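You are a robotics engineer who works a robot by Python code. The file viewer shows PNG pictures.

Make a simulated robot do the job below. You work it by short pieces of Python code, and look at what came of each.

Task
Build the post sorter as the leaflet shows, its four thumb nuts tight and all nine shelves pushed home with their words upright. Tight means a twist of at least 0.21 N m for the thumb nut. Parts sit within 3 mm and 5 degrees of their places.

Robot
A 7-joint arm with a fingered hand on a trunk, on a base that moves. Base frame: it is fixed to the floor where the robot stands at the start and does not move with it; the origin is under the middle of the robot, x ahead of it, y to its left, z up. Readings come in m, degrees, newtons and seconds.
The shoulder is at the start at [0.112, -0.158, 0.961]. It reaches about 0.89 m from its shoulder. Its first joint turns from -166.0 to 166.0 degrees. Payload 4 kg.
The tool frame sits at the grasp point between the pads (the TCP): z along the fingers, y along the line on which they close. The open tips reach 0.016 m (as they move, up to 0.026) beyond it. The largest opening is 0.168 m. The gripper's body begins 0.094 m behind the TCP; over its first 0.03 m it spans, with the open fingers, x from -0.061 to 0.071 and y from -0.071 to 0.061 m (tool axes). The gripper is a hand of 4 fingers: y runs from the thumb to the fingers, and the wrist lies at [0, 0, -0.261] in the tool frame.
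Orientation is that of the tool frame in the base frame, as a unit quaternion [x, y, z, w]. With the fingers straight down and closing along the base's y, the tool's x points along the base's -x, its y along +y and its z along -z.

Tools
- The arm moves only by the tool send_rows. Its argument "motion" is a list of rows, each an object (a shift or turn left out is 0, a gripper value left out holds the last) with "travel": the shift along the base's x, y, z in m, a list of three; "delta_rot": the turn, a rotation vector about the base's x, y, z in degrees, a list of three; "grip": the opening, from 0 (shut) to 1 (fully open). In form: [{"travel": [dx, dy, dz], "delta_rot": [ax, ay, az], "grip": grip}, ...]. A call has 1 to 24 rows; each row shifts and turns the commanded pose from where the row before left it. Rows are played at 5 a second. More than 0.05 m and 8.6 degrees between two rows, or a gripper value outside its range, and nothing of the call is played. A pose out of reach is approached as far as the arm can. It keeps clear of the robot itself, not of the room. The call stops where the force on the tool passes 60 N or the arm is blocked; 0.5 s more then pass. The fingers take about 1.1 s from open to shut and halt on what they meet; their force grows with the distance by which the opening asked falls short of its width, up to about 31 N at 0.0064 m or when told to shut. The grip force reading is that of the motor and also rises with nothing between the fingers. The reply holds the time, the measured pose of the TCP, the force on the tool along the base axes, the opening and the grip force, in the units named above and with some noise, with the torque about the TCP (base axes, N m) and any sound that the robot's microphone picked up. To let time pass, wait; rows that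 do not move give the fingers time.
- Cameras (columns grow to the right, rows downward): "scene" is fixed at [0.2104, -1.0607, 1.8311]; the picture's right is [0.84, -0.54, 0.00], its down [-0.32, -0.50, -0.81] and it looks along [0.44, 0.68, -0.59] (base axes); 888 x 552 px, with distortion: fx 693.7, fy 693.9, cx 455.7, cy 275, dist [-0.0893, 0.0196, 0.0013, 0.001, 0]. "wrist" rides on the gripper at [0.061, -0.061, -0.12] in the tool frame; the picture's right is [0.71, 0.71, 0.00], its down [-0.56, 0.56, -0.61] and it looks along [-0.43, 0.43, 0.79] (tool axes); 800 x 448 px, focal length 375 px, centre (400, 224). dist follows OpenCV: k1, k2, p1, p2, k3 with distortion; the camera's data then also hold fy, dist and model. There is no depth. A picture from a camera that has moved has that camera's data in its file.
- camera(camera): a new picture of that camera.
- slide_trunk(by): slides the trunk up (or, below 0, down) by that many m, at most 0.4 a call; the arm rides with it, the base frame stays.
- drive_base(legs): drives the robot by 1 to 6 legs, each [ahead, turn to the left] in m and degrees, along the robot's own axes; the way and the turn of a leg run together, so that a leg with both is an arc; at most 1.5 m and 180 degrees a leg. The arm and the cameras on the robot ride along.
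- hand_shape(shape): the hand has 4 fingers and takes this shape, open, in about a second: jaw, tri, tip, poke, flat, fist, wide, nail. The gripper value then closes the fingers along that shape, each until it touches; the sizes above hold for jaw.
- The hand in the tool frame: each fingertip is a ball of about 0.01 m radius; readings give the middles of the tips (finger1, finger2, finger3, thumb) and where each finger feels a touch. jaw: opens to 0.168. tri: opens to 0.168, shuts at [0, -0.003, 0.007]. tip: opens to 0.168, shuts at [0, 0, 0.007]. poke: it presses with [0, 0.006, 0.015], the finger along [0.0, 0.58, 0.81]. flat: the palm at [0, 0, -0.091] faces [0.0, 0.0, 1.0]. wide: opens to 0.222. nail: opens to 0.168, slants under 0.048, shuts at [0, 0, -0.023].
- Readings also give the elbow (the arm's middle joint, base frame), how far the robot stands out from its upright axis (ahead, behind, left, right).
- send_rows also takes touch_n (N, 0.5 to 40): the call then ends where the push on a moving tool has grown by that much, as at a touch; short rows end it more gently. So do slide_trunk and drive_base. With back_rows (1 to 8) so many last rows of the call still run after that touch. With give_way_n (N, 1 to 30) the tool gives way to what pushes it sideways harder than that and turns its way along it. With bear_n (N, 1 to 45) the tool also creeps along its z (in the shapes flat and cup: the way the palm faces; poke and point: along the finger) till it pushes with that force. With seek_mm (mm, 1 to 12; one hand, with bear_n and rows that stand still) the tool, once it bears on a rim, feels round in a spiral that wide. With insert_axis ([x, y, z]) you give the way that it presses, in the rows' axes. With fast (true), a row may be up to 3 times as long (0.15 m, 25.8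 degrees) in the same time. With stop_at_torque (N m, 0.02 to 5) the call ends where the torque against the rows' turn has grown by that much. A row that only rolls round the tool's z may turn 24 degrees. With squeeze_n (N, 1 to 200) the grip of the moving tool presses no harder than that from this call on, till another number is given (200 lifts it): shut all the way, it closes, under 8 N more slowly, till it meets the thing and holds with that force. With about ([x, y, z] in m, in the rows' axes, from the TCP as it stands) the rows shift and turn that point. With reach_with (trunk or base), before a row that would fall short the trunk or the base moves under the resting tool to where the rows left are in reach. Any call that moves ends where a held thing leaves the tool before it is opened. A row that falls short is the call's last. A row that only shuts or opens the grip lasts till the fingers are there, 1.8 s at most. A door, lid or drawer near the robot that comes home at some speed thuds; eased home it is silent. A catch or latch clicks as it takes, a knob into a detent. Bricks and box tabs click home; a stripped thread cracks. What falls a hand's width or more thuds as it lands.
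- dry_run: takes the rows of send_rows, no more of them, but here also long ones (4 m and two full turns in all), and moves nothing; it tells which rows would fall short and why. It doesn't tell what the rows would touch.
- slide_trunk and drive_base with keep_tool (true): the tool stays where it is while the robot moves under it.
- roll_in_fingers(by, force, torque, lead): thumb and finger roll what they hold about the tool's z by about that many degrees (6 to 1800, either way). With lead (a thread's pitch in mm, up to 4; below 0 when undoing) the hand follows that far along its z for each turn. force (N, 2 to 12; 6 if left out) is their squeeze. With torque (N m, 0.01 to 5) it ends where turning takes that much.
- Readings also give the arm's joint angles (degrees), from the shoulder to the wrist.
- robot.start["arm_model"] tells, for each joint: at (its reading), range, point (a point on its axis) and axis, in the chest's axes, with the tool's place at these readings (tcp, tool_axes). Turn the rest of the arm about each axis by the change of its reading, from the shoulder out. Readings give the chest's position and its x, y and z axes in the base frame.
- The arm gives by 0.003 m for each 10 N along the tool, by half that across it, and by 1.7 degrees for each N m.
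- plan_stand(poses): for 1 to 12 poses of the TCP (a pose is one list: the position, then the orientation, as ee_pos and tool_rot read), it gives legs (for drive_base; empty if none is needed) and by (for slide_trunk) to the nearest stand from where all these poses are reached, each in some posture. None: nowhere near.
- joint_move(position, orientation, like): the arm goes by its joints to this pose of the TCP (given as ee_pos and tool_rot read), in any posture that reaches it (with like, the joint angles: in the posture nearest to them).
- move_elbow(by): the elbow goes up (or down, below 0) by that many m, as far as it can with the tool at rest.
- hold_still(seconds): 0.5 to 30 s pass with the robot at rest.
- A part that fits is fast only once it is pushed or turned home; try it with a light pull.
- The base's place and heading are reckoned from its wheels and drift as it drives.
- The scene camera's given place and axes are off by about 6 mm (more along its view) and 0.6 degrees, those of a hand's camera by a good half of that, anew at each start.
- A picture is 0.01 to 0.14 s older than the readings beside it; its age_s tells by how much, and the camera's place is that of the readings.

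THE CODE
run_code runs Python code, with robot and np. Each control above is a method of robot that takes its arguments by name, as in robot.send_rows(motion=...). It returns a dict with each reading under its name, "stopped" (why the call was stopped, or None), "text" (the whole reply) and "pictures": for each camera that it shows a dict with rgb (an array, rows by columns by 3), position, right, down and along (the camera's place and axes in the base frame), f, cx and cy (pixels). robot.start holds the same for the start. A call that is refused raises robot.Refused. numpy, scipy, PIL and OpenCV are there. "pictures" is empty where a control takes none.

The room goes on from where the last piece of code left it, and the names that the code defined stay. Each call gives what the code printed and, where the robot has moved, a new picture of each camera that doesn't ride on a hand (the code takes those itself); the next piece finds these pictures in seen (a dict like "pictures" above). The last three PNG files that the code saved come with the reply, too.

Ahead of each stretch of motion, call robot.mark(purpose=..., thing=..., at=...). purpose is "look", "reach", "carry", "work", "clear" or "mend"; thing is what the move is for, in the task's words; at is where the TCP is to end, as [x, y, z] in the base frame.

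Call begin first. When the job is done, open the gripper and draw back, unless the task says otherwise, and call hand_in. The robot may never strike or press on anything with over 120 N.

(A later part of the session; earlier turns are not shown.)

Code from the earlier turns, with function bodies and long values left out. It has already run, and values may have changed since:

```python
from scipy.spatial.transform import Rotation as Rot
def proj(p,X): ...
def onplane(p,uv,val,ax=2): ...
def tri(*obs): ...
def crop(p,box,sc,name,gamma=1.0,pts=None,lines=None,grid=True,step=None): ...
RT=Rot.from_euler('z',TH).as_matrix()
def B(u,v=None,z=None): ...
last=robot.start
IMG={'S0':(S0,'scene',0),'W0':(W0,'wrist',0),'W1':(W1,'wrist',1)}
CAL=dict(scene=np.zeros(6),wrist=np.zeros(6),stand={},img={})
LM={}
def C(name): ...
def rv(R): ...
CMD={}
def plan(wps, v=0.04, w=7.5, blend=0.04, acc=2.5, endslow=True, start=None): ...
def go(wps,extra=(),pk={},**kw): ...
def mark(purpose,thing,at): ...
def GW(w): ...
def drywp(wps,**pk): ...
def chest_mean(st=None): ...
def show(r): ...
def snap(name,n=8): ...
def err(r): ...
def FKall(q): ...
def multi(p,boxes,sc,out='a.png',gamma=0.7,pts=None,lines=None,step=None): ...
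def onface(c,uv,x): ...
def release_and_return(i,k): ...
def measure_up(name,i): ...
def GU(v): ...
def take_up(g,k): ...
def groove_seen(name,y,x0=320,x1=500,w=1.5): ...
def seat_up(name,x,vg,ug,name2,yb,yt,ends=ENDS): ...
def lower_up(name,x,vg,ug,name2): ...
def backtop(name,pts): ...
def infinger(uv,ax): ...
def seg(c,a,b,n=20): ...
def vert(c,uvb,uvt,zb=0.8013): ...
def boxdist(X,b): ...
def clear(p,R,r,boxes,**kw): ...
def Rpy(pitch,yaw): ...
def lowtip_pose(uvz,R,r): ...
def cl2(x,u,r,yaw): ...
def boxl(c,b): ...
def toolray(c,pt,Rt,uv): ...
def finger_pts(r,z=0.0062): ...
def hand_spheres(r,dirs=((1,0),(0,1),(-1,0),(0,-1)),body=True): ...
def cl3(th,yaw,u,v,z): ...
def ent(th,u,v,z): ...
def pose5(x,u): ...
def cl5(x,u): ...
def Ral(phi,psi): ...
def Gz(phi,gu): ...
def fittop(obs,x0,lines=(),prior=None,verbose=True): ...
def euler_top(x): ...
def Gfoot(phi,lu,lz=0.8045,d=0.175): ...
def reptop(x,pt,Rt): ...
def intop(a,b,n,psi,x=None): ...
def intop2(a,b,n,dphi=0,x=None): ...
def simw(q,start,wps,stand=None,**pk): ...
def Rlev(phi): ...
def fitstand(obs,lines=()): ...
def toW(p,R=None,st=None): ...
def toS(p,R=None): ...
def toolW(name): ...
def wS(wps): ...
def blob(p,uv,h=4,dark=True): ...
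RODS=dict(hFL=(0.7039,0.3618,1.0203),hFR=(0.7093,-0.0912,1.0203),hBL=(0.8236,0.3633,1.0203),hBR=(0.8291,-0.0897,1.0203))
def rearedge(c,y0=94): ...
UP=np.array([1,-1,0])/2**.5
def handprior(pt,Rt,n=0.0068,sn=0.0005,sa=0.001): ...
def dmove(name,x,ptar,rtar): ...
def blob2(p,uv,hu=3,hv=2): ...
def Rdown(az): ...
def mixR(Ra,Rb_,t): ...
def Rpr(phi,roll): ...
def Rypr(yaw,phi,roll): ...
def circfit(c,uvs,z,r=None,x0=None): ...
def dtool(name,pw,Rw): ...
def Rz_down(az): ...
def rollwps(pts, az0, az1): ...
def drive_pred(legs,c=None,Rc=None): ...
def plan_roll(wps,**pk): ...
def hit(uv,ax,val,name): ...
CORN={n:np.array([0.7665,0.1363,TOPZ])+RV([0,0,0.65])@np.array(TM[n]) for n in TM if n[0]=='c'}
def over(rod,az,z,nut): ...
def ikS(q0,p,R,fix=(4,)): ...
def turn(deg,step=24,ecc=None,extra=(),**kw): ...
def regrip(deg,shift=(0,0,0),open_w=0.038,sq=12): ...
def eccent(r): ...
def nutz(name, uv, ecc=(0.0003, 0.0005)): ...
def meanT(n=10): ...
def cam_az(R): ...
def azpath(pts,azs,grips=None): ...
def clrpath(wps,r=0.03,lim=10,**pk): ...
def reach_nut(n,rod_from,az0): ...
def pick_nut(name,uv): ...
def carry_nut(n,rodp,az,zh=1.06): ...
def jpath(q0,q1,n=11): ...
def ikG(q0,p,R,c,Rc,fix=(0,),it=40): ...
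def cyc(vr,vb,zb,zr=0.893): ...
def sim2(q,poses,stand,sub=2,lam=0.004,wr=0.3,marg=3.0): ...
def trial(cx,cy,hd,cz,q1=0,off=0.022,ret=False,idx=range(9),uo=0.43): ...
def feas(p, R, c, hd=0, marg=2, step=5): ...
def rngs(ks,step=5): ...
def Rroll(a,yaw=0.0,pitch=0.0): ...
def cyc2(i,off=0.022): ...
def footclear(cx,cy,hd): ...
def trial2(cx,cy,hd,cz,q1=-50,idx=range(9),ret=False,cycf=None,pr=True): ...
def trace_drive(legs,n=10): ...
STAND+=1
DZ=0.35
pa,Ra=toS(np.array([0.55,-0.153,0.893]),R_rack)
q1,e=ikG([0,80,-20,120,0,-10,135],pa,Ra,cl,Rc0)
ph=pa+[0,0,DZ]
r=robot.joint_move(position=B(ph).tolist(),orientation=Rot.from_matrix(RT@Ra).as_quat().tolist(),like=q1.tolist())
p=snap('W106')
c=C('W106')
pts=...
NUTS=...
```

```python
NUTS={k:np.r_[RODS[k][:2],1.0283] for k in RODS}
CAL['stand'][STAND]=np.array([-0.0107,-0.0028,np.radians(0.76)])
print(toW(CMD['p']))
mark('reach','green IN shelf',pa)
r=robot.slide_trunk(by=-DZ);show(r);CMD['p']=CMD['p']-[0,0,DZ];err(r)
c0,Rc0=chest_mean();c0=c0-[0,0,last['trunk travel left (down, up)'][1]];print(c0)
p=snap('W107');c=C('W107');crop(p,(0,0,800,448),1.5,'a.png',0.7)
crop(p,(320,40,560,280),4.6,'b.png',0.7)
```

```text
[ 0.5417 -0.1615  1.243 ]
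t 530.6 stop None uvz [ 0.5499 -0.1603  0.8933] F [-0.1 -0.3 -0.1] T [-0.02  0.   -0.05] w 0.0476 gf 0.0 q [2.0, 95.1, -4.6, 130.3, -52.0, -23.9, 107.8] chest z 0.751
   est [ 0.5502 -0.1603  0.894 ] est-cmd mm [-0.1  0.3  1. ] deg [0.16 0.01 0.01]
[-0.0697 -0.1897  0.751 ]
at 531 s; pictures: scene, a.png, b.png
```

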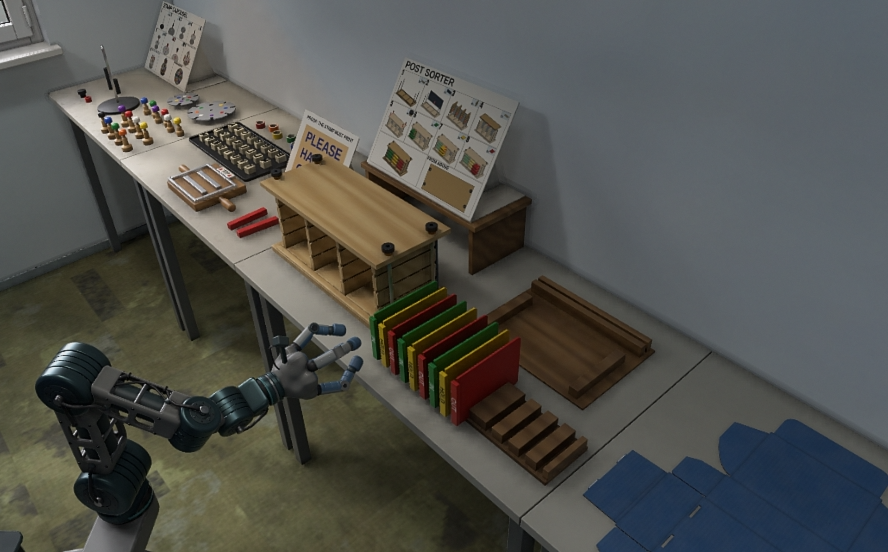

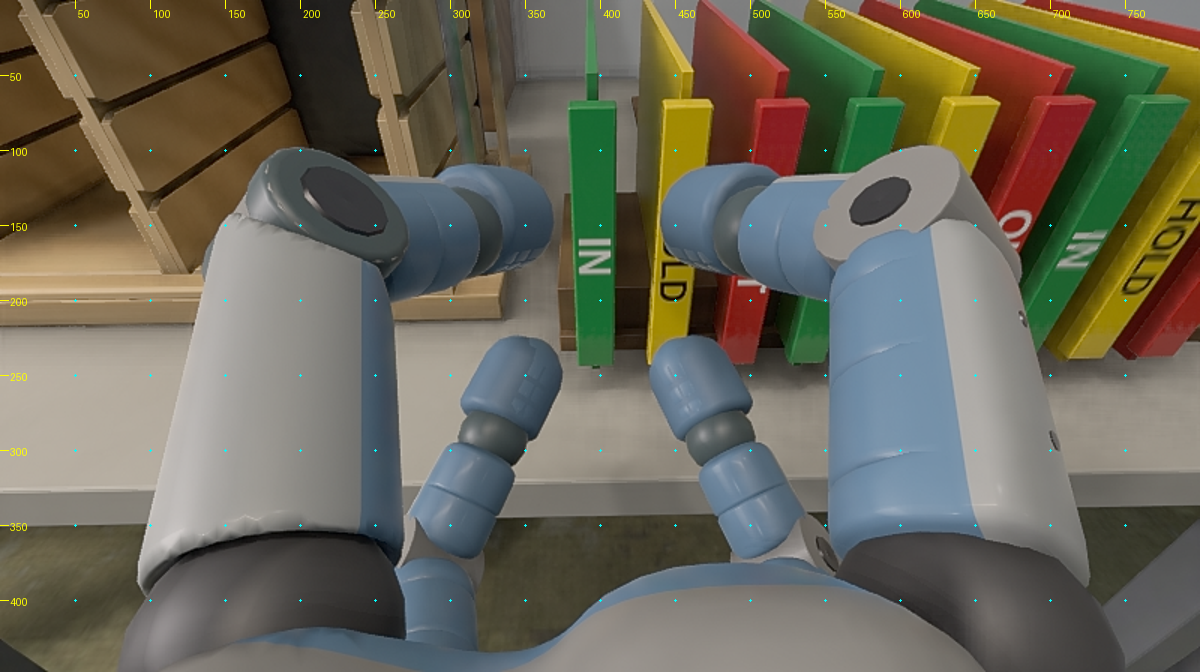

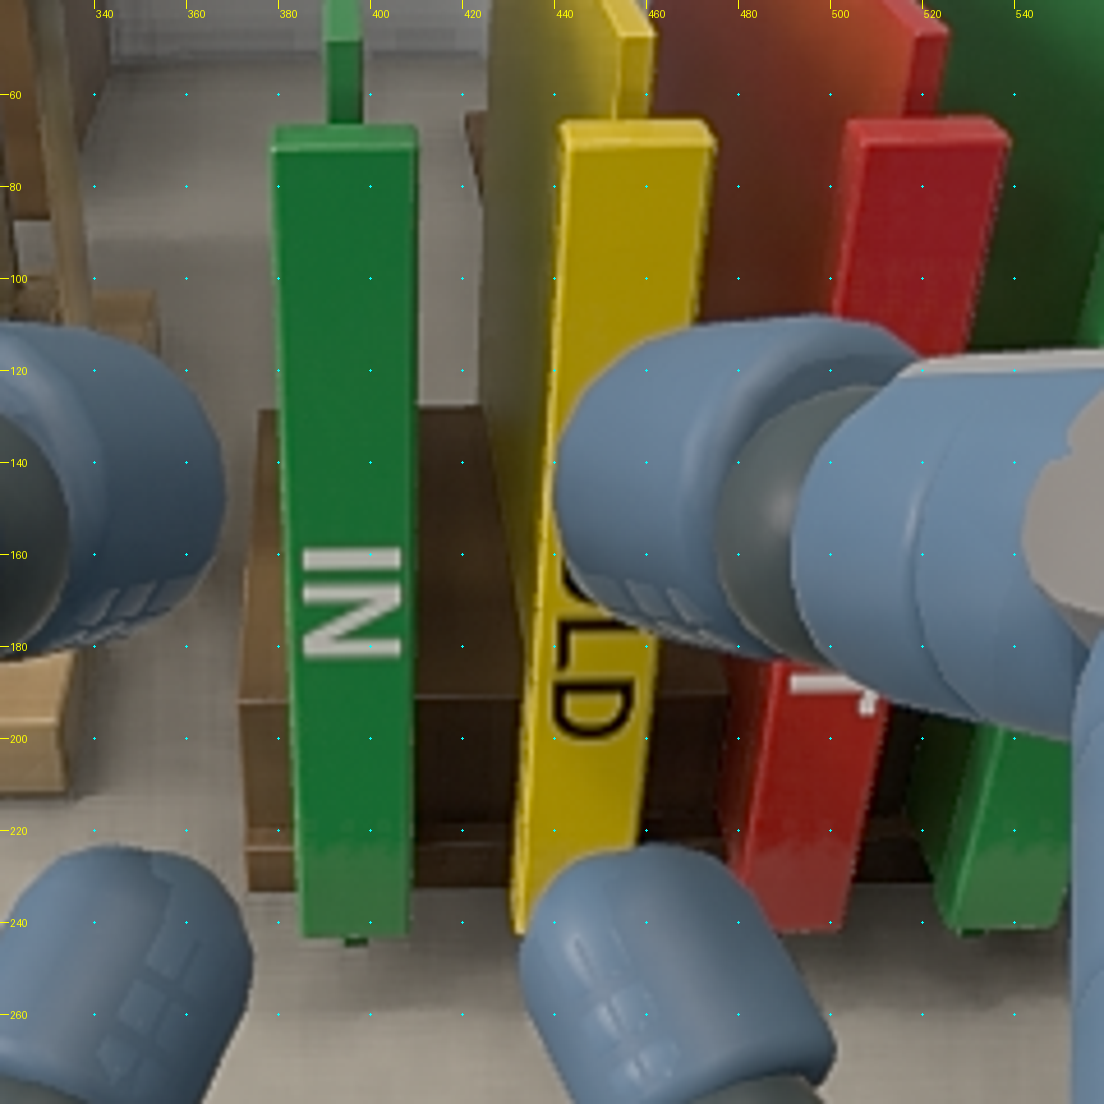

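```python
print('cam',c['position'].round(4),'tool',toolW('W107')[0].round(4))
pt=onplane(c,np.array([(390.3,48.3),(398.3,48.3)]),0.9329);print('plate top front',pt.round(4))
print('tri G1 lip corner',tri((c,(379,72.3)),(C('W2'),(560,123))))
print('tri Y2 lip corners',tri((c,(442.5,71)),(C('W2'),(545,102))),tri((c,(475.5,71)),(C('W2'),(535.5,92))))
for uf in (0.608,0.610,0.612,0.614):
    a=onplane(c,np.array([(379,72.3),(410.2,72.3),(385,243),(408.5,243)]),uf,ax=0);zt=a[0,2]
    print(uf,a.round(4).tolist(),'rear',onplane(c,(395,67),zt).round(4),'plate top',onplane(c,(394.3,48.3),onplane(c,(395,67),zt)[0],ax=0).round(4),'plate bot',onplane(c,(397,245),onplane(c,(395,67),zt)[0],ax=0).round(4))
print('rack base front bottom',onplane(c,(400,233),0.8013),'top',onplane(c,(380,223.5),onplane(c,(400,233),0.8013)[0],ax=0))
multi(p,[(370,35,420,85),(375,215,425,265)],11,'a.png',0.7,step=5)
```

```text
cam [ 0.4225 -0.1598  0.9808] tool [ 0.5418 -0.1612  0.8941]
plate top front [[ 0.6314 -0.1549  0.9329]
 [ 0.6313 -0.1591  0.9329]]
tri G1 lip corner (array([ 0.6093, -0.1492,  0.9276]), [array([-1.3, -0.8]), array([-0.3, -0.6])])
tri Y2 lip corners (array([ 0.6088, -0.1799,  0.9281]), [array([-0.7, -0.4]), array([-0.2, -0.4])]) (array([ 0.6101, -0.1956,  0.9278]), [array([-1.2, -0.7]), array([-0.2, -0.7])])
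0.608 [[0.608, -0.1498, 0.9276], [0.608, -0.1647, 0.9276], [0.608, -0.1496, 0.8199], [0.608, -0.165, 0.8198]] rear [ 0.6167 -0.1574  0.9276] plate top [ 0.6167 -0.1572  0.9362] plate bot [ 0.6167 -0.1573  0.8104]
0.61 [[0.61, -0.1497, 0.9271], [0.61, -0.1648, 0.927], [0.61, -0.1495, 0.8181], [0.61, -0.1651, 0.818]] rear [ 0.6188 -0.1574  0.9271] plate top [ 0.6188 -0.1571  0.9358] plate bot [ 0.6188 -0.1573  0.8086]
0.612 [[0.612, -0.1496, 0.9265], [0.612, -0.1649, 0.9264], [0.612, -0.1494, 0.8164], [0.612, -0.1651, 0.8163]] rear [ 0.6209 -0.1574  0.9265] plate top [ 0.6209 -0.1571  0.9353] plate bot [ 0.6209 -0.1573  0.8068]
0.614 [[0.614, -0.1495, 0.9259], [0.614, -0.1649, 0.9258], [0.614, -0.1493, 0.8147], [0.614, -0.1652, 0.8146]] rear [ 0.623  -0.1573  0.9259] plate top [ 0.623  -0.1571  0.9348] plate bot [ 0.623  -0.1573  0.8049]
rack base front bottom [ 0.6408 -0.1594  0.8013] top [ 0.6408 -0.1447  0.8105]
at 531 s; pictures: a.png
```

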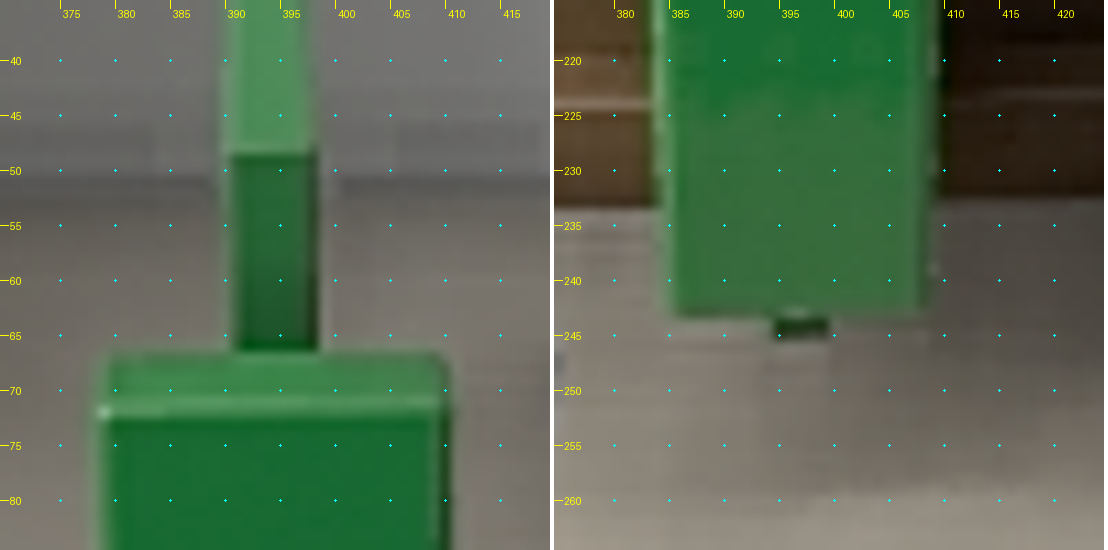

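```python
crop(p,(360,0,800,110),2.7,'a.png',0.7)
crop(p,(380,0,470,60),12,'b.png',0.7,step=5)
for uv in [(394.3,48.3),(393.9,25),(393.4,1)]: print(onplane(c,uv,0.936).round(4))
for uv in [(458.3,47.3),(432,0.5)]: print(onplane(c,uv,0.936).round(4))
for uv in [(394.6,72.3),(459,71),(523,70),(586.5,69.5),(650,68.7),(713.5,68),(776,67)]: print(onplane(c,uv,0.6092,ax=0).round(4))
```

```text
[ 0.6178 -0.1572  0.936 ]
[ 0.6748 -0.1563  0.936 ]
[ 0.7732 -0.1548  0.936 ]
[ 0.6192 -0.1883  0.936 ]
[ 0.775  -0.1862  0.936 ]
[ 0.6092 -0.1573  0.9273]
[ 0.6092 -0.1882  0.9277]
[ 0.6092 -0.2188  0.928 ]
[ 0.6092 -0.2492  0.9281]
[ 0.6092 -0.2795  0.9284]
[ 0.6092 -0.3097  0.9286]
[ 0.6092 -0.3394  0.9289]
at 531 s; pictures: a.png, b.png
```

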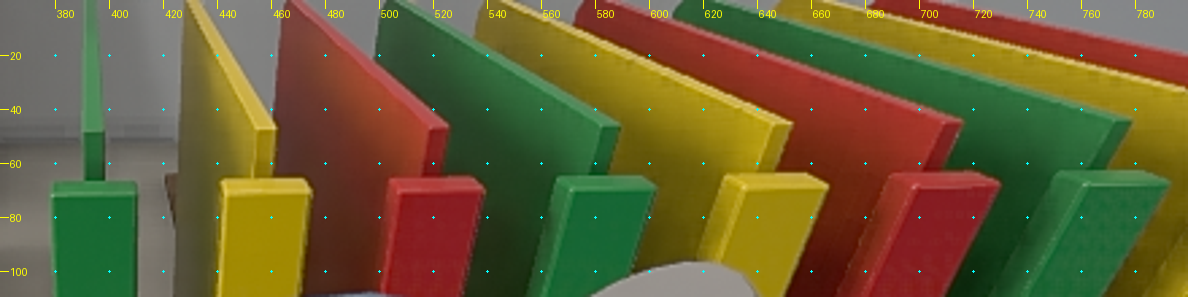

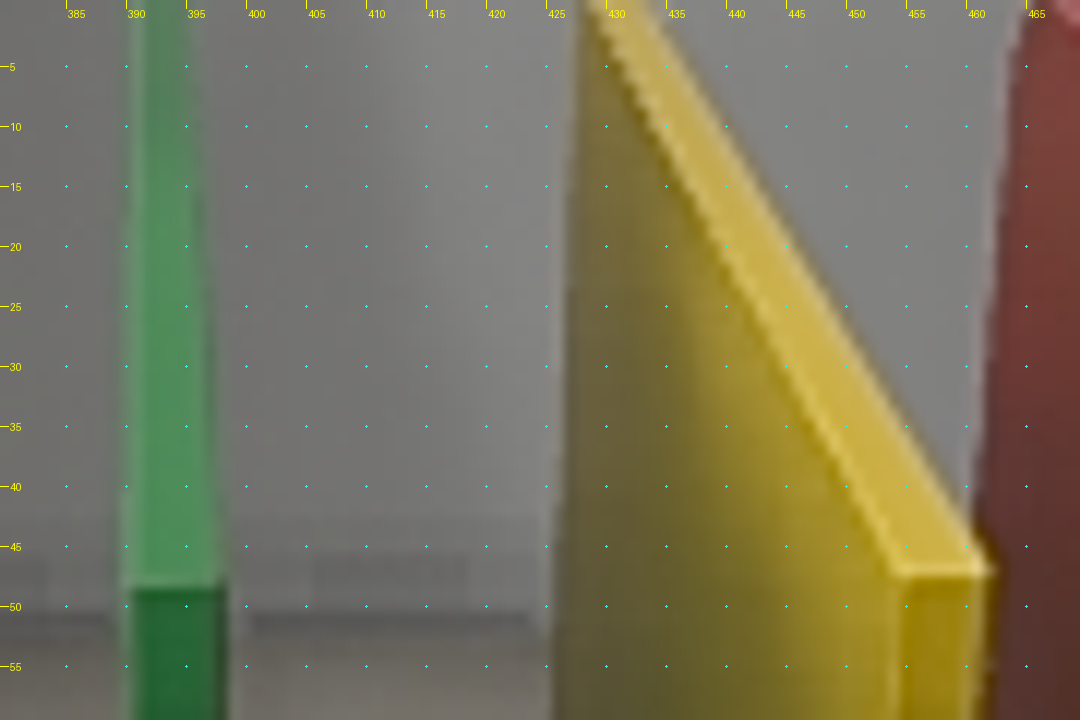

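```python
RYAW=0.8;Rk=Rroll(0,RYAW);ZG=0.895
LIP=np.array([[0.6092+0.00045*k,-0.1573-0.0311*k] for k in range(9)])
g0=np.array([LIP[0,0]+0.0043-0.006,LIP[0,1],ZG])
p1,R1=dtool('W107',g0-Rk[:,2]*0.03,Rk);p2,R2=dtool('W107',g0,Rk)
mark('reach','green IN shelf',p2)
r=go([(p1,R1),(p2,R2)],pk=dict(v=0.012,acc=2.0,blend=0.01))
p=snap('W108');c=C('W108');crop(p,(320,40,560,280),4.6,'b.png',0.7)
print(toolW('W108')[0],g0,rv(toolW('W108')[1]@Rk.T))
```

```text
t 533.1 stop None uvz [ 0.617  -0.1586  0.8939] F [-0.4  0.4 -1. ] T [-0.03  0.01 -0.02] w 0.0476 gf 0.1 q [3.6, 82.4, 4.5, 118.8, -40.6, -26.8, 114.0] chest z 0.7511
   est [ 0.6164 -0.1586  0.8938] est-cmd mm [ 0.3 -1.  -0.1] deg [ 0.07 -0.24 -0.19]
   >> ["joints allow a turn about the tool's z of: [50.0, -290.0]"]
[ 0.6076 -0.1586  0.8942] [ 0.6075 -0.1573  0.895 ] [-0.1122 -0.2833 -0.1878]
at 533 s; pictures: scene, b.png
```

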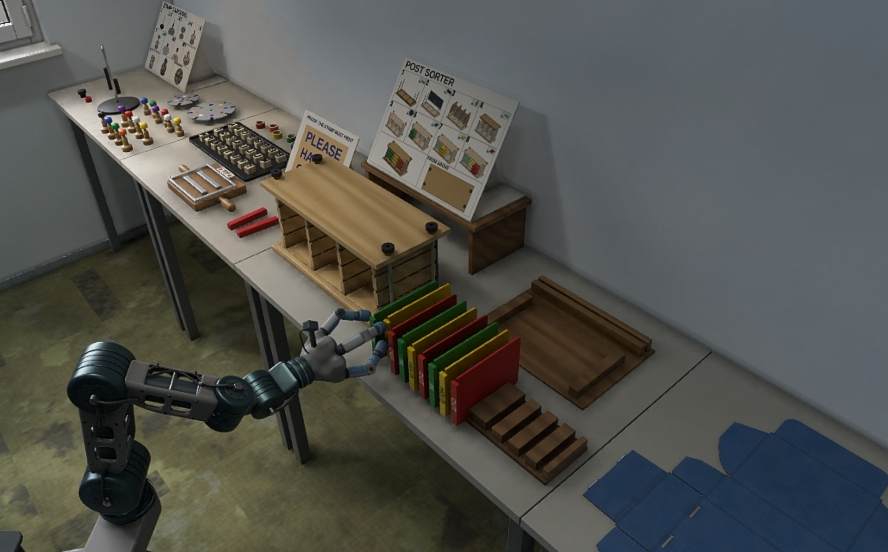

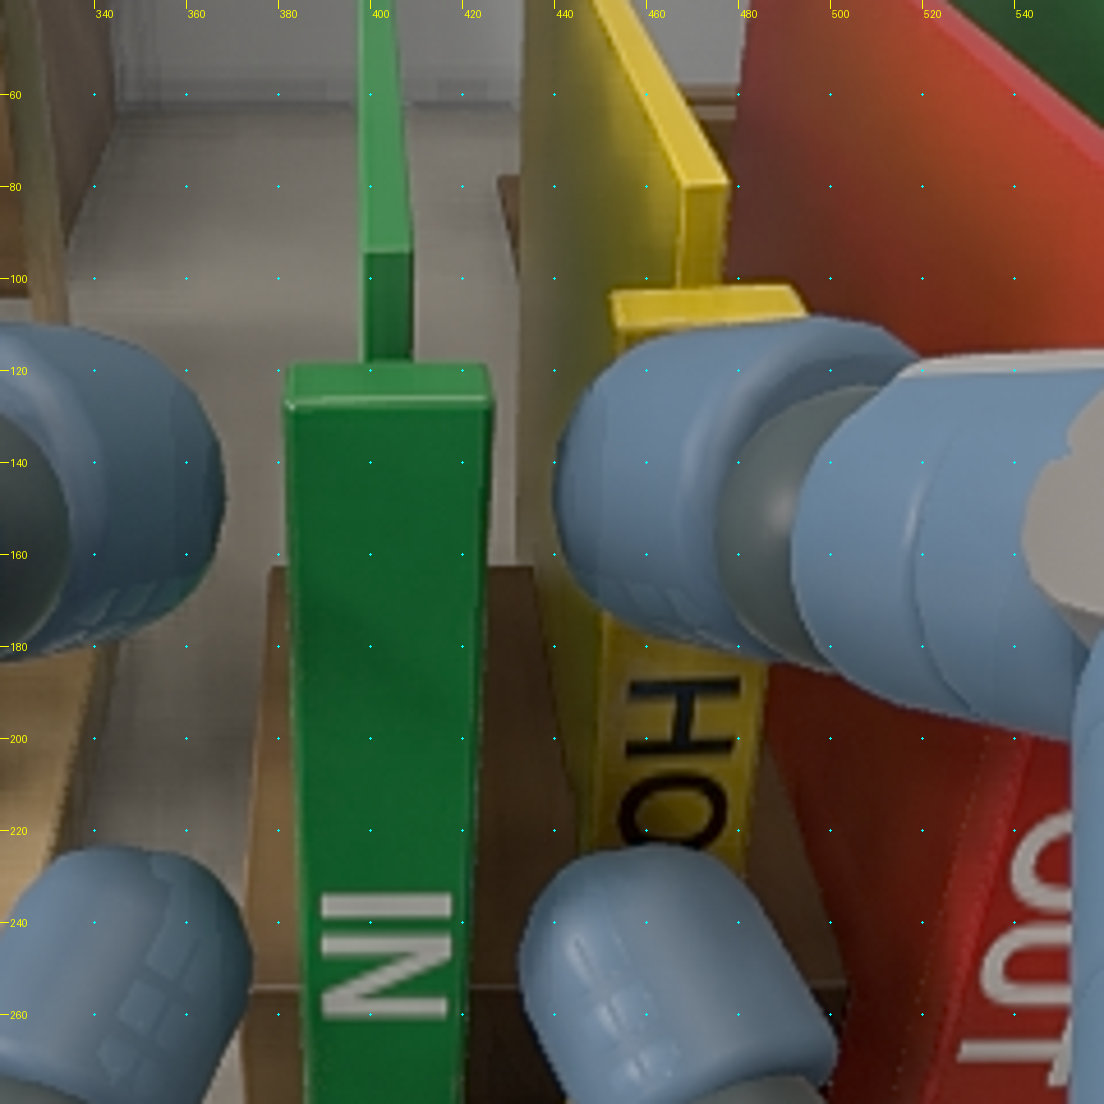

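```python
c7=C('W107')
for a,b in [((379,72.3),(381.5,127.7)),((410.2,71.5),(427,126.7)),((394.6,66.7),(404,118.7)),((394.3,48.3),(404,93.9)),((396,158.6),(403.5,233.5))]:
    X_,res=tri((c7,a),(c,b));pw,Rw=toolW('W108');print(X_.round(4),res,'tool z',((X_-pw)@Rw[:,2]).round(4))
print(onplane(c,(404.2,127.2),0.9273),onplane(c,(473.5,109),0.9273),onplane(c,(472.5,79.5),0.936),onplane(c,(404,93.9),0.936))
```

```text
[ 0.6134 -0.15    0.9261] [array([0.9, 0. ]), array([-1.2, -0. ])] tool z 0.0061
[ 0.611  -0.1656  0.9273] [array([ 1.6, -0.5]), array([-2.2,  0.6])] tool z 0.0034
[ 0.6177 -0.1578  0.9276] [array([ 1.2, -0.2]), array([-1.6,  0.2])] tool z 0.0102
[ 0.621  -0.1577  0.9354] [array([ 1.2, -0.2]), array([-1.7,  0.3])] tool z 0.0136
[ 0.6102 -0.158   0.8804] [array([ 1. , -0.1]), array([-1.3,  0.1])] tool z 0.0025
[ 0.611  -0.1584  0.9273] [ 0.6284 -0.185   0.9273] [ 0.6361 -0.1847  0.936 ] [ 0.6194 -0.1583  0.936 ]
at 533 s; pictures: none, as the robot has not moved
```

```python
d=CMD['R'][:,2]*0.001
r=robot.send_rows(motion=[{'travel':B(d).tolist(),'grip':GW(0.036)},{'grip':0.0}],squeeze_n=25);show(r);CMD['p']=CMD['p']+d;CMD['g']=0.0;err(r)
print(r['fingertips'],r.get('touch'))
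p=snap('W109');c=C('W109');crop(p,(320,0,560,280),4,'b.png',0.7)
```

```text
t 534.6 stop None uvz [ 0.6166 -0.158   0.8932] F [ 0.3 -0.1 -0.4] T [ 0.   -0.04 -0.02] w 0.026 gf 24.9 q [3.6, 82.2, 4.7, 118.8, -40.4, -27.0, 114.0] chest z 0.7511
   est [ 0.6167 -0.1582  0.8928] est-cmd mm [-0.4 -0.5 -1.1] deg [ 0.09 -0.22 -0.21]
[[0.0211, 0.0002, 0.0056], [-0.0002, 0.0217, 0.005], [-0.019, 0.0011, 0.0055], [-0.0001, -0.0189, 0.0045]] [[0.0169, -0.0039, 0.0062], [-0.0042, 0.0167, 0.0056], [-0.0151, 0.0048, 0.005], [0.0046, -0.0142, 0.0052]]
at 535 s; pictures: scene, b.png
```

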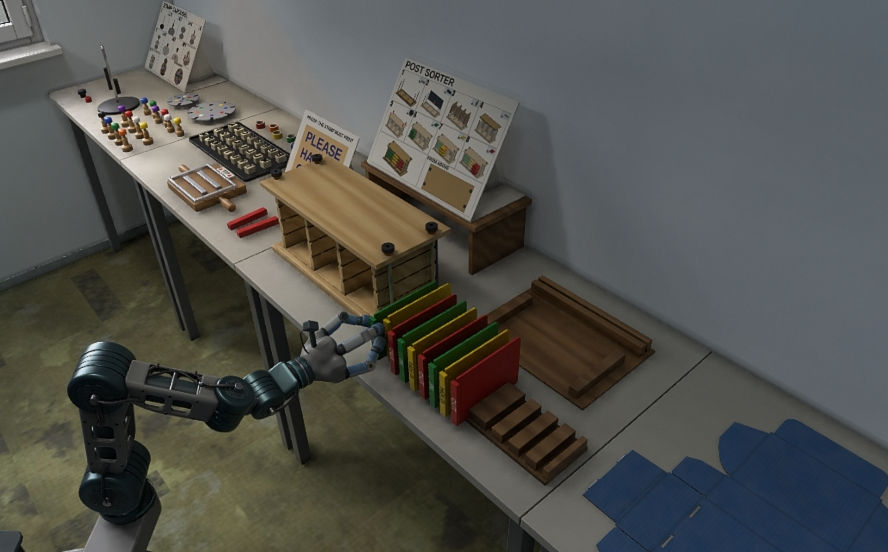

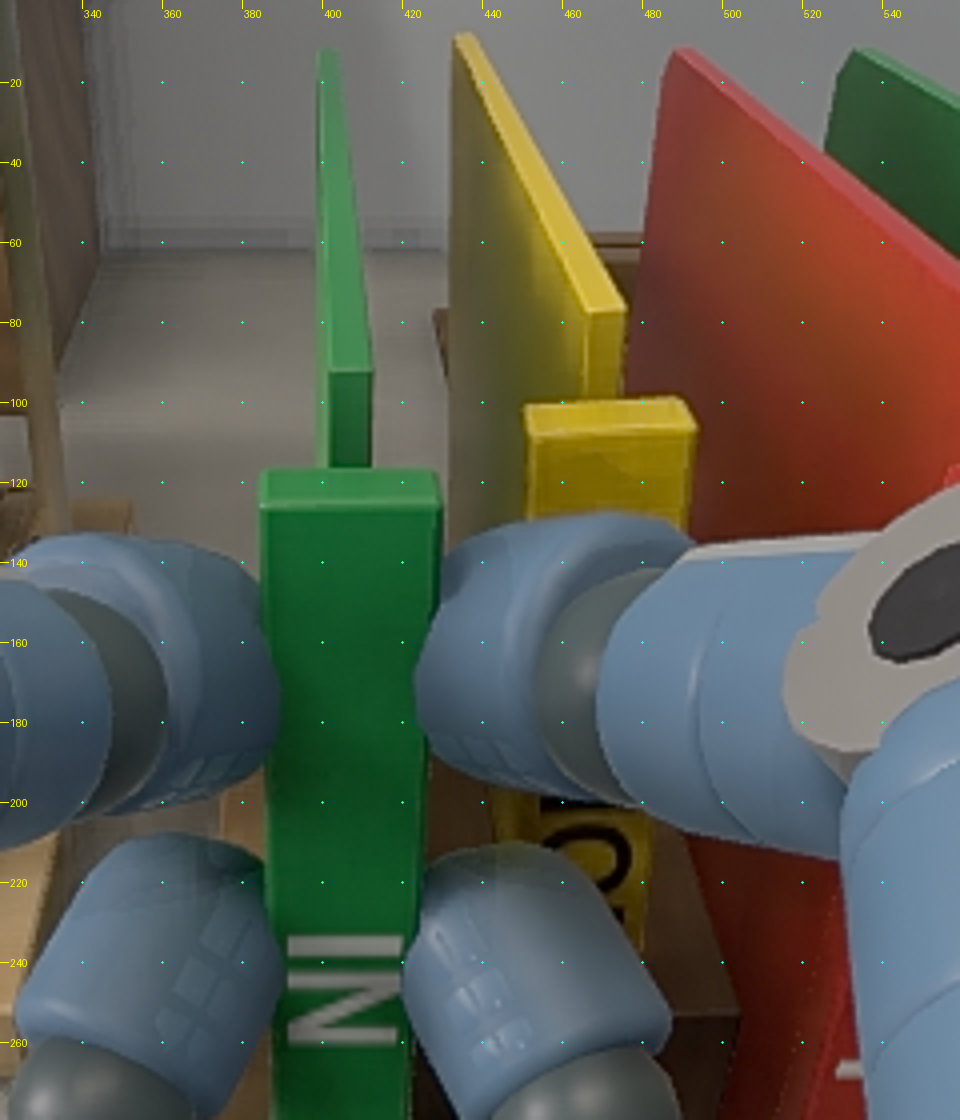

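```python
SY=0.65;Rb=Rroll(90,SY)
def shelf_pts(off=0.0215,zl=0.003):
    # corner points of the shelf in the tool frame; UP = camera side, SD = plate normal
    SD=np.cross([0,0,1.0],UP);P=[]
    for a in (-0.0633,0.0633):
        for z in np.linspace(zl+0.008,zl+0.176,8): P.append(UP*(a-off)+[0,0,z])
    for a in np.linspace(-0.0633,0.0633,8): P.append(UP*(a-off)+[0,0,zl+0.176])
    return np.array(P)
OB={'top':((0.662,-0.107,0.991),(0.871,0.38,1.009)),'nutFR':((0.695,-0.106,1.0),(0.724,-0.077,1.03)),'nutBR':((0.815,-0.104,1.0),(0.844,-0.075,1.03)),'body':((0.681,-0.097,0.8),(0.86,0.367,1.0)),'base':((0.662,-0.107,0.8),(0.871,0.38,0.8245)),'table':((0.56,-0.62,0.7),(1.2,0.45,0.8013))}
def rackboxes(present):
    return {'s%d'%k:((LIP[k,0],LIP[k,1]-0.008,0.81),(0.82,LIP[k,1]+0.008,0.936)) for k in present}
def pathcheck(wps,present,lim=12,held=True,r=0.021,**pk):
    boxes=dict(OB);boxes.update(rackboxes(present));boxes['blocks']=((0.645,-0.6,0.8),(0.77,-0.14,0.834));S=shelf_pts()
    for p_,R_,g in plan(wps,**pk):
        pw,Rw=toW(p_,R_);o={}
        if held:
            X=S@Rw.T+pw
            for n_,b in boxes.items():
                d=boxdist(X,b).min()*1000
                if d<lim: o['sh-'+n_]=round(float(d),1)
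        for k,v in clear(pw,Rw,r,boxes).items():
            if v[0]<lim: o[k]=(float(v[0]),v[1])
        print('  ',pw.round(3),o if o else '')
def chk2(wps,**pk):
    ps=plan(wps,**pk);tr=sim2(last['joint angles'],ps,(c0,Rc0),sub=2,marg=1.5)
    e=max(np.linalg.norm(Rc0@FKall(t)[0]+c0-pp[0]) for t,pp in zip(tr,ps))
    print('rows',len(ps),'end',tr[-1].round(0),'err',round(e,4),'\n  min',tr.min(0).round(0),'max',tr.max(0).round(0));return tr
g=toW(CMD['p'])
wps=wS([(g+[-0.03,0,0.036],Rk),((0.50,-0.153,0.935),Rroll(4,RYAW)),((0.478,-0.08,0.93),Rroll(25,SY)),((0.480,0.24,0.91),Rb),((0.486,0.290,0.908),Rb)])
pk=dict(v=0.035,w=7.5,acc=3,blend=0.03)
tr=chk2(wps,**pk);drywp(wps,**pk);pathcheck(wps,range(1,9),**pk)
```

```text
rows 20 end [-43.  40.  23.  90.  56. -14.  64.] err 0.0 
  min [-44.  40. -25.  90. -56. -25.  64.] max [  4. 102.  23. 139.  56. -14. 116.]
every row is in reach
   [ 0.603 -0.158  0.901] {'sh-blocks': -16.1, 's1': (-2.1, 'dist1')}
   [ 0.59  -0.158  0.916] {'sh-blocks': -2.6, 's1': (6.4, 'tip1')}
   [ 0.564 -0.157  0.93 ] {'sh-blocks': 11.4}
   [ 0.531 -0.155  0.933] 
   [ 0.504 -0.147  0.934] 
   [ 0.492 -0.126  0.933] 
   [ 0.484 -0.101  0.931] 
   [ 0.479 -0.073  0.93 ] 
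   [ 0.478 -0.04   0.928] 
   [ 0.478 -0.006  0.925] 
   [0.479 0.027 0.923] 
   [0.479 0.061 0.921] 
   [0.479 0.095 0.919] 
   [0.479 0.128 0.917] 
   [0.48  0.162 0.915] 
   [0.48  0.196 0.913] 
   [0.48  0.23  0.911] 
   [0.483 0.261 0.909] 
   [0.485 0.281 0.908] 
   [0.486 0.29  0.908]
at 535 s; pictures: scene
```

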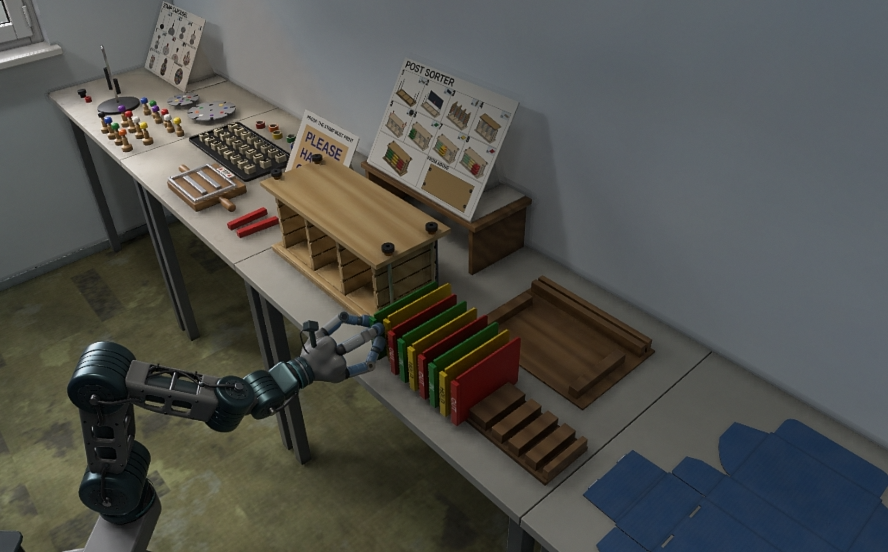

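```python
mark('carry','green IN shelf',wps[-1][0])
r=go(wS([(g+[-0.03,0,0.036],Rk),((0.535,-0.156,0.935),Rk)]),pk=dict(v=0.025,acc=2.5,blend=0.03))
print(r['fingertips'],r.get('touch'))
p=snap('W110');c=C('W110');crop(p,(320,0,560,280),4,'b.png',0.7)
```

```text
t 536.4 stop None uvz [ 0.5439 -0.1536  0.9343] F [ 0.3 -0.2 -1.4] T [-0.02  0.04 -0.01] w 0.0265 gf 24.0 q [2.9, 94.6, -11.2, 127.0, -50.0, -17.4, 115.4] chest z 0.7511
   est [ 0.5434 -0.1539  0.9349] est-cmd mm [-0.3  1.2 -0.1] deg [-0.16 -0.1  -0.19]
   >> ['touch: [[0.017, -0.0046, 0.0065], [-0.0046, 0.0171, 0.0051], [-0.0149, 0.0047, 0.0051], [0.0041, -0.0127, 0.005]]', "joints allow a turn about the tool's z of: [50.0, -290.0]"]
[[0.0211, 0.0002, 0.0056], [-0.0002, 0.0217, 0.005], [-0.019, 0.0011, 0.0055], [-0.0001, -0.0189, 0.0045]] [[0.017, -0.0046, 0.0065], [-0.0046, 0.0171, 0.0051], [-0.0149, 0.0047, 0.0051], [0.0041, -0.0127, 0.005]]
at 536 s; pictures: scene, b.png
```

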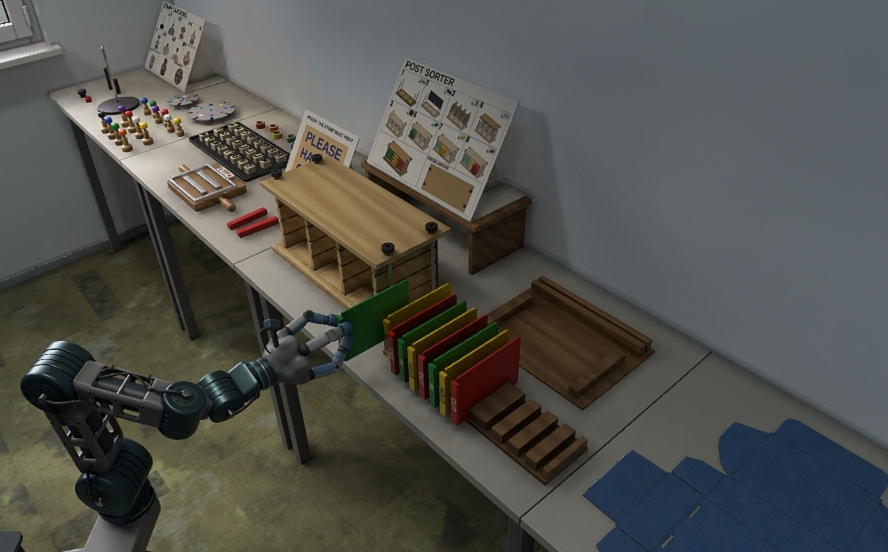

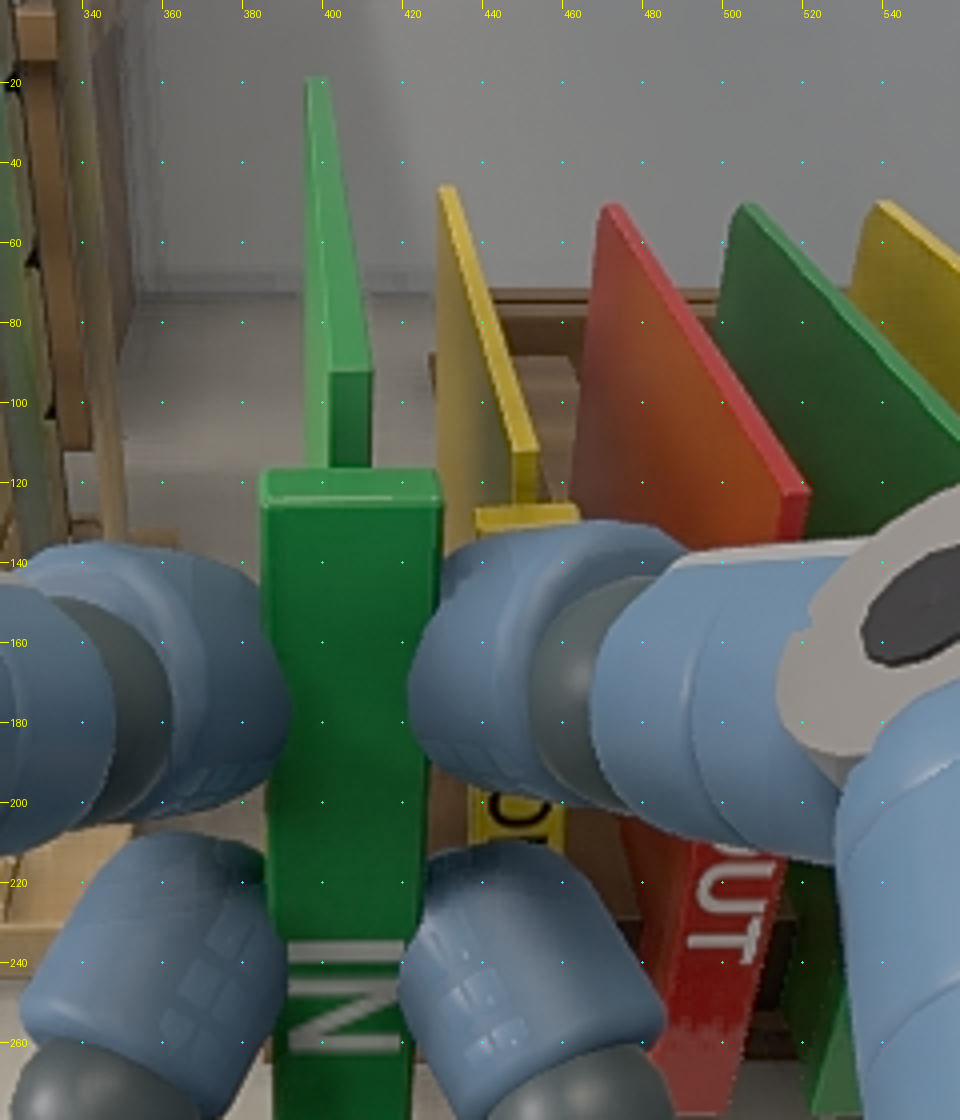

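```python
wps=wS([((0.495,-0.150,0.935),Rroll(4,RYAW)),((0.476,-0.08,0.93),Rroll(25,SY)),((0.478,0.24,0.912),Rb),((0.484,0.290,0.910),Rb)])
r=go(wps,pk=pk)
print(r['fingertips'],r.get('touch'))
p=snap('W111');c=C('W111');crop(p,(0,0,800,448),1.5,'a.png',0.7);crop(p,(320,0,500,150),6,'b.png',0.7)
```

```text
t 540.5 stop None uvz [0.4991 0.2922 0.9075] F [-0.5  0.2 -0.5] T [-0.02  0.11  0.  ] w 0.0268 gf 25.1 q [-43.4, 40.6, 23.7, 89.8, 55.8, -13.7, 64.3] chest z 0.7499
   est [0.4992 0.2921 0.908 ] est-cmd mm [ 0.7  0.6 -2. ] deg [ 0.05  0.03 -0.19]
   >> ['touch: [[0.017, -0.0044, 0.0044], [-0.0042, 0.0172, 0.0056], [-0.0148, 0.0041, 0.0044], [0.0041, -0.0143, 0.005]]', "joints allow a turn about the tool's z of: [110.0, -240.0]"]
[[0.0216, -0.0004, 0.005], [-0.0002, 0.0217, 0.005], [-0.019, 0.0011, 0.0055], [-0.0001, -0.0168, 0.0053]] [[0.017, -0.0044, 0.0044], [-0.0042, 0.0172, 0.0056], [-0.0148, 0.0041, 0.0044], [0.0041, -0.0143, 0.005]]
at 540 s; pictures: scene, a.png, b.png
```

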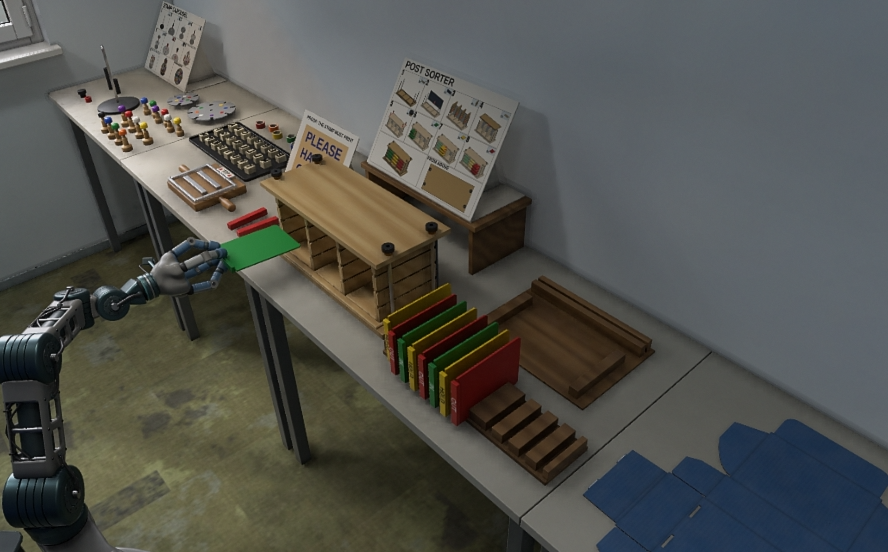

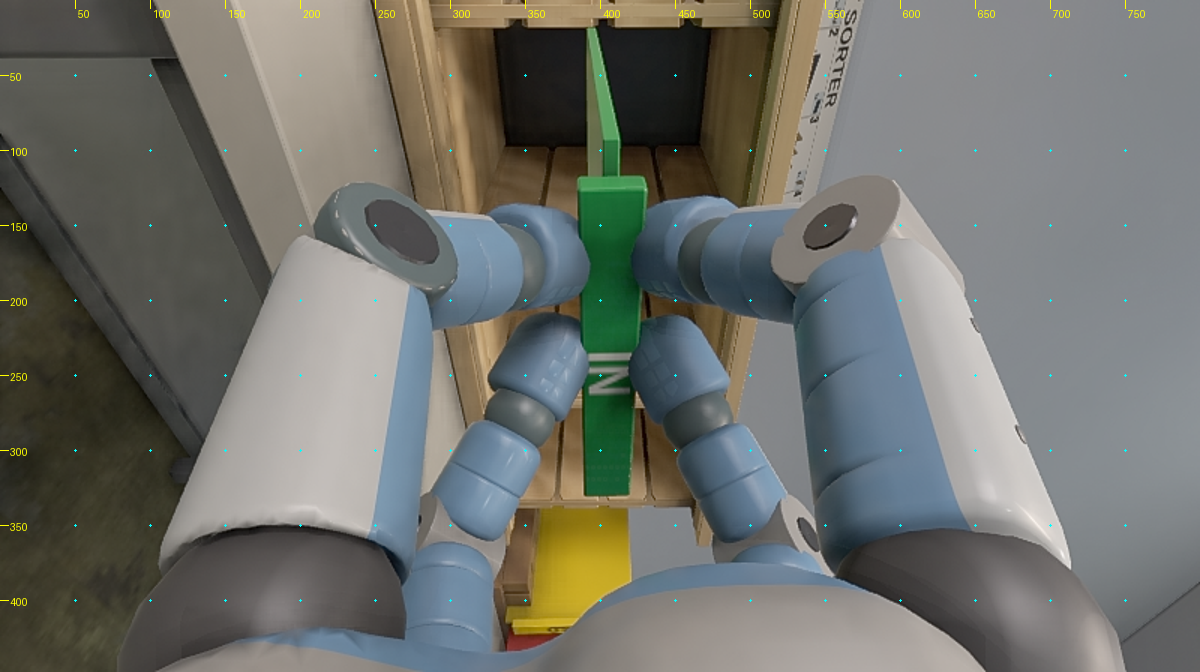

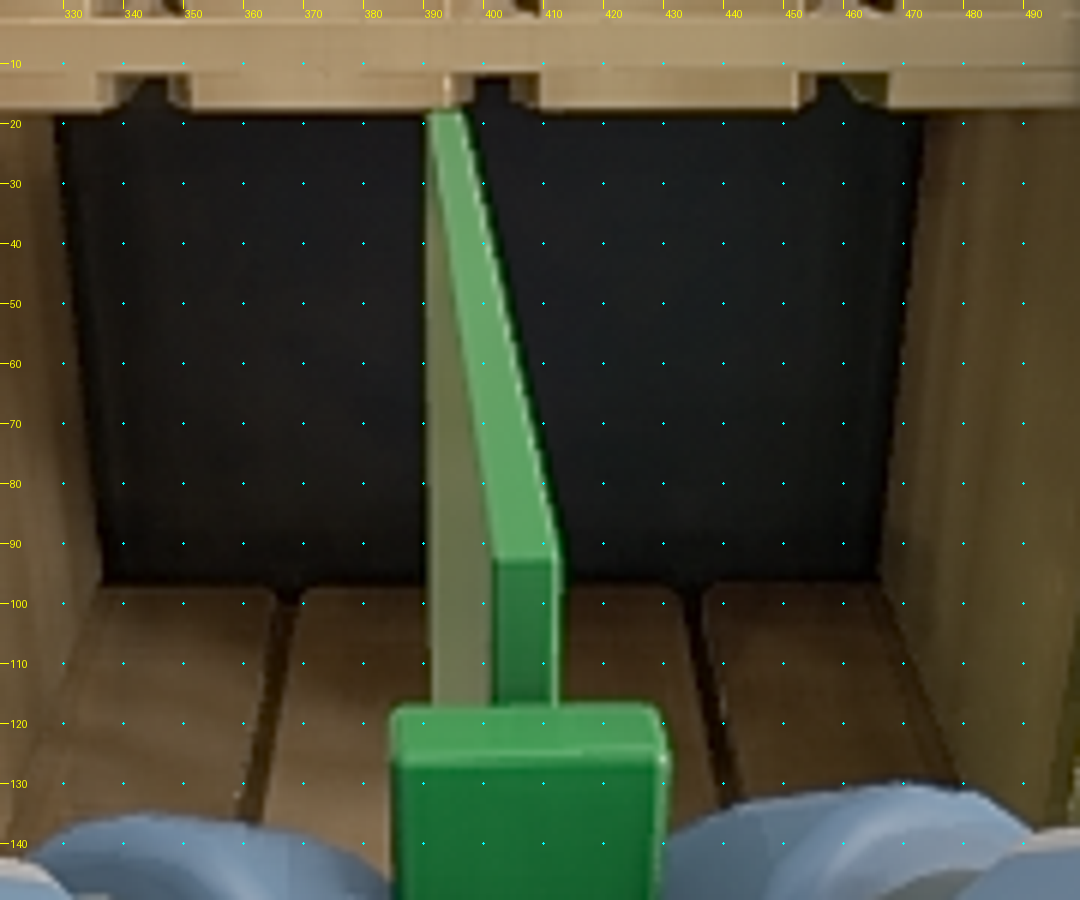

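```python
multi(p,[(325,0,365,30),(380,0,420,30),(440,0,480,30)],10,'a.png',0.7,step=5)
multi(p,[(378,80,438,140),(378,300,438,345)],10,'b.png',0.7,step=5)
crop(p,(330,170,490,345),6,'c.png',0.7)
print(toolW('W111')[0],c['position'])
print(onplane(c,np.array([(343.3,11.7),(401.5,11.7),(459.5,11.7),(401.5,18),(401.5,2.5)]),0.681,ax=0).round(4))
```

```text
[0.4847 0.2907 0.9082] [0.3647 0.3764 0.9066]
[[0.681  0.3318 0.8648]
 [0.681  0.3318 0.908 ]
 [0.681  0.3317 0.951 ]
 [0.681  0.3276 0.908 ]
 [0.681  0.3377 0.908 ]]
at 540 s; pictures: a.png, b.png, c.png
```

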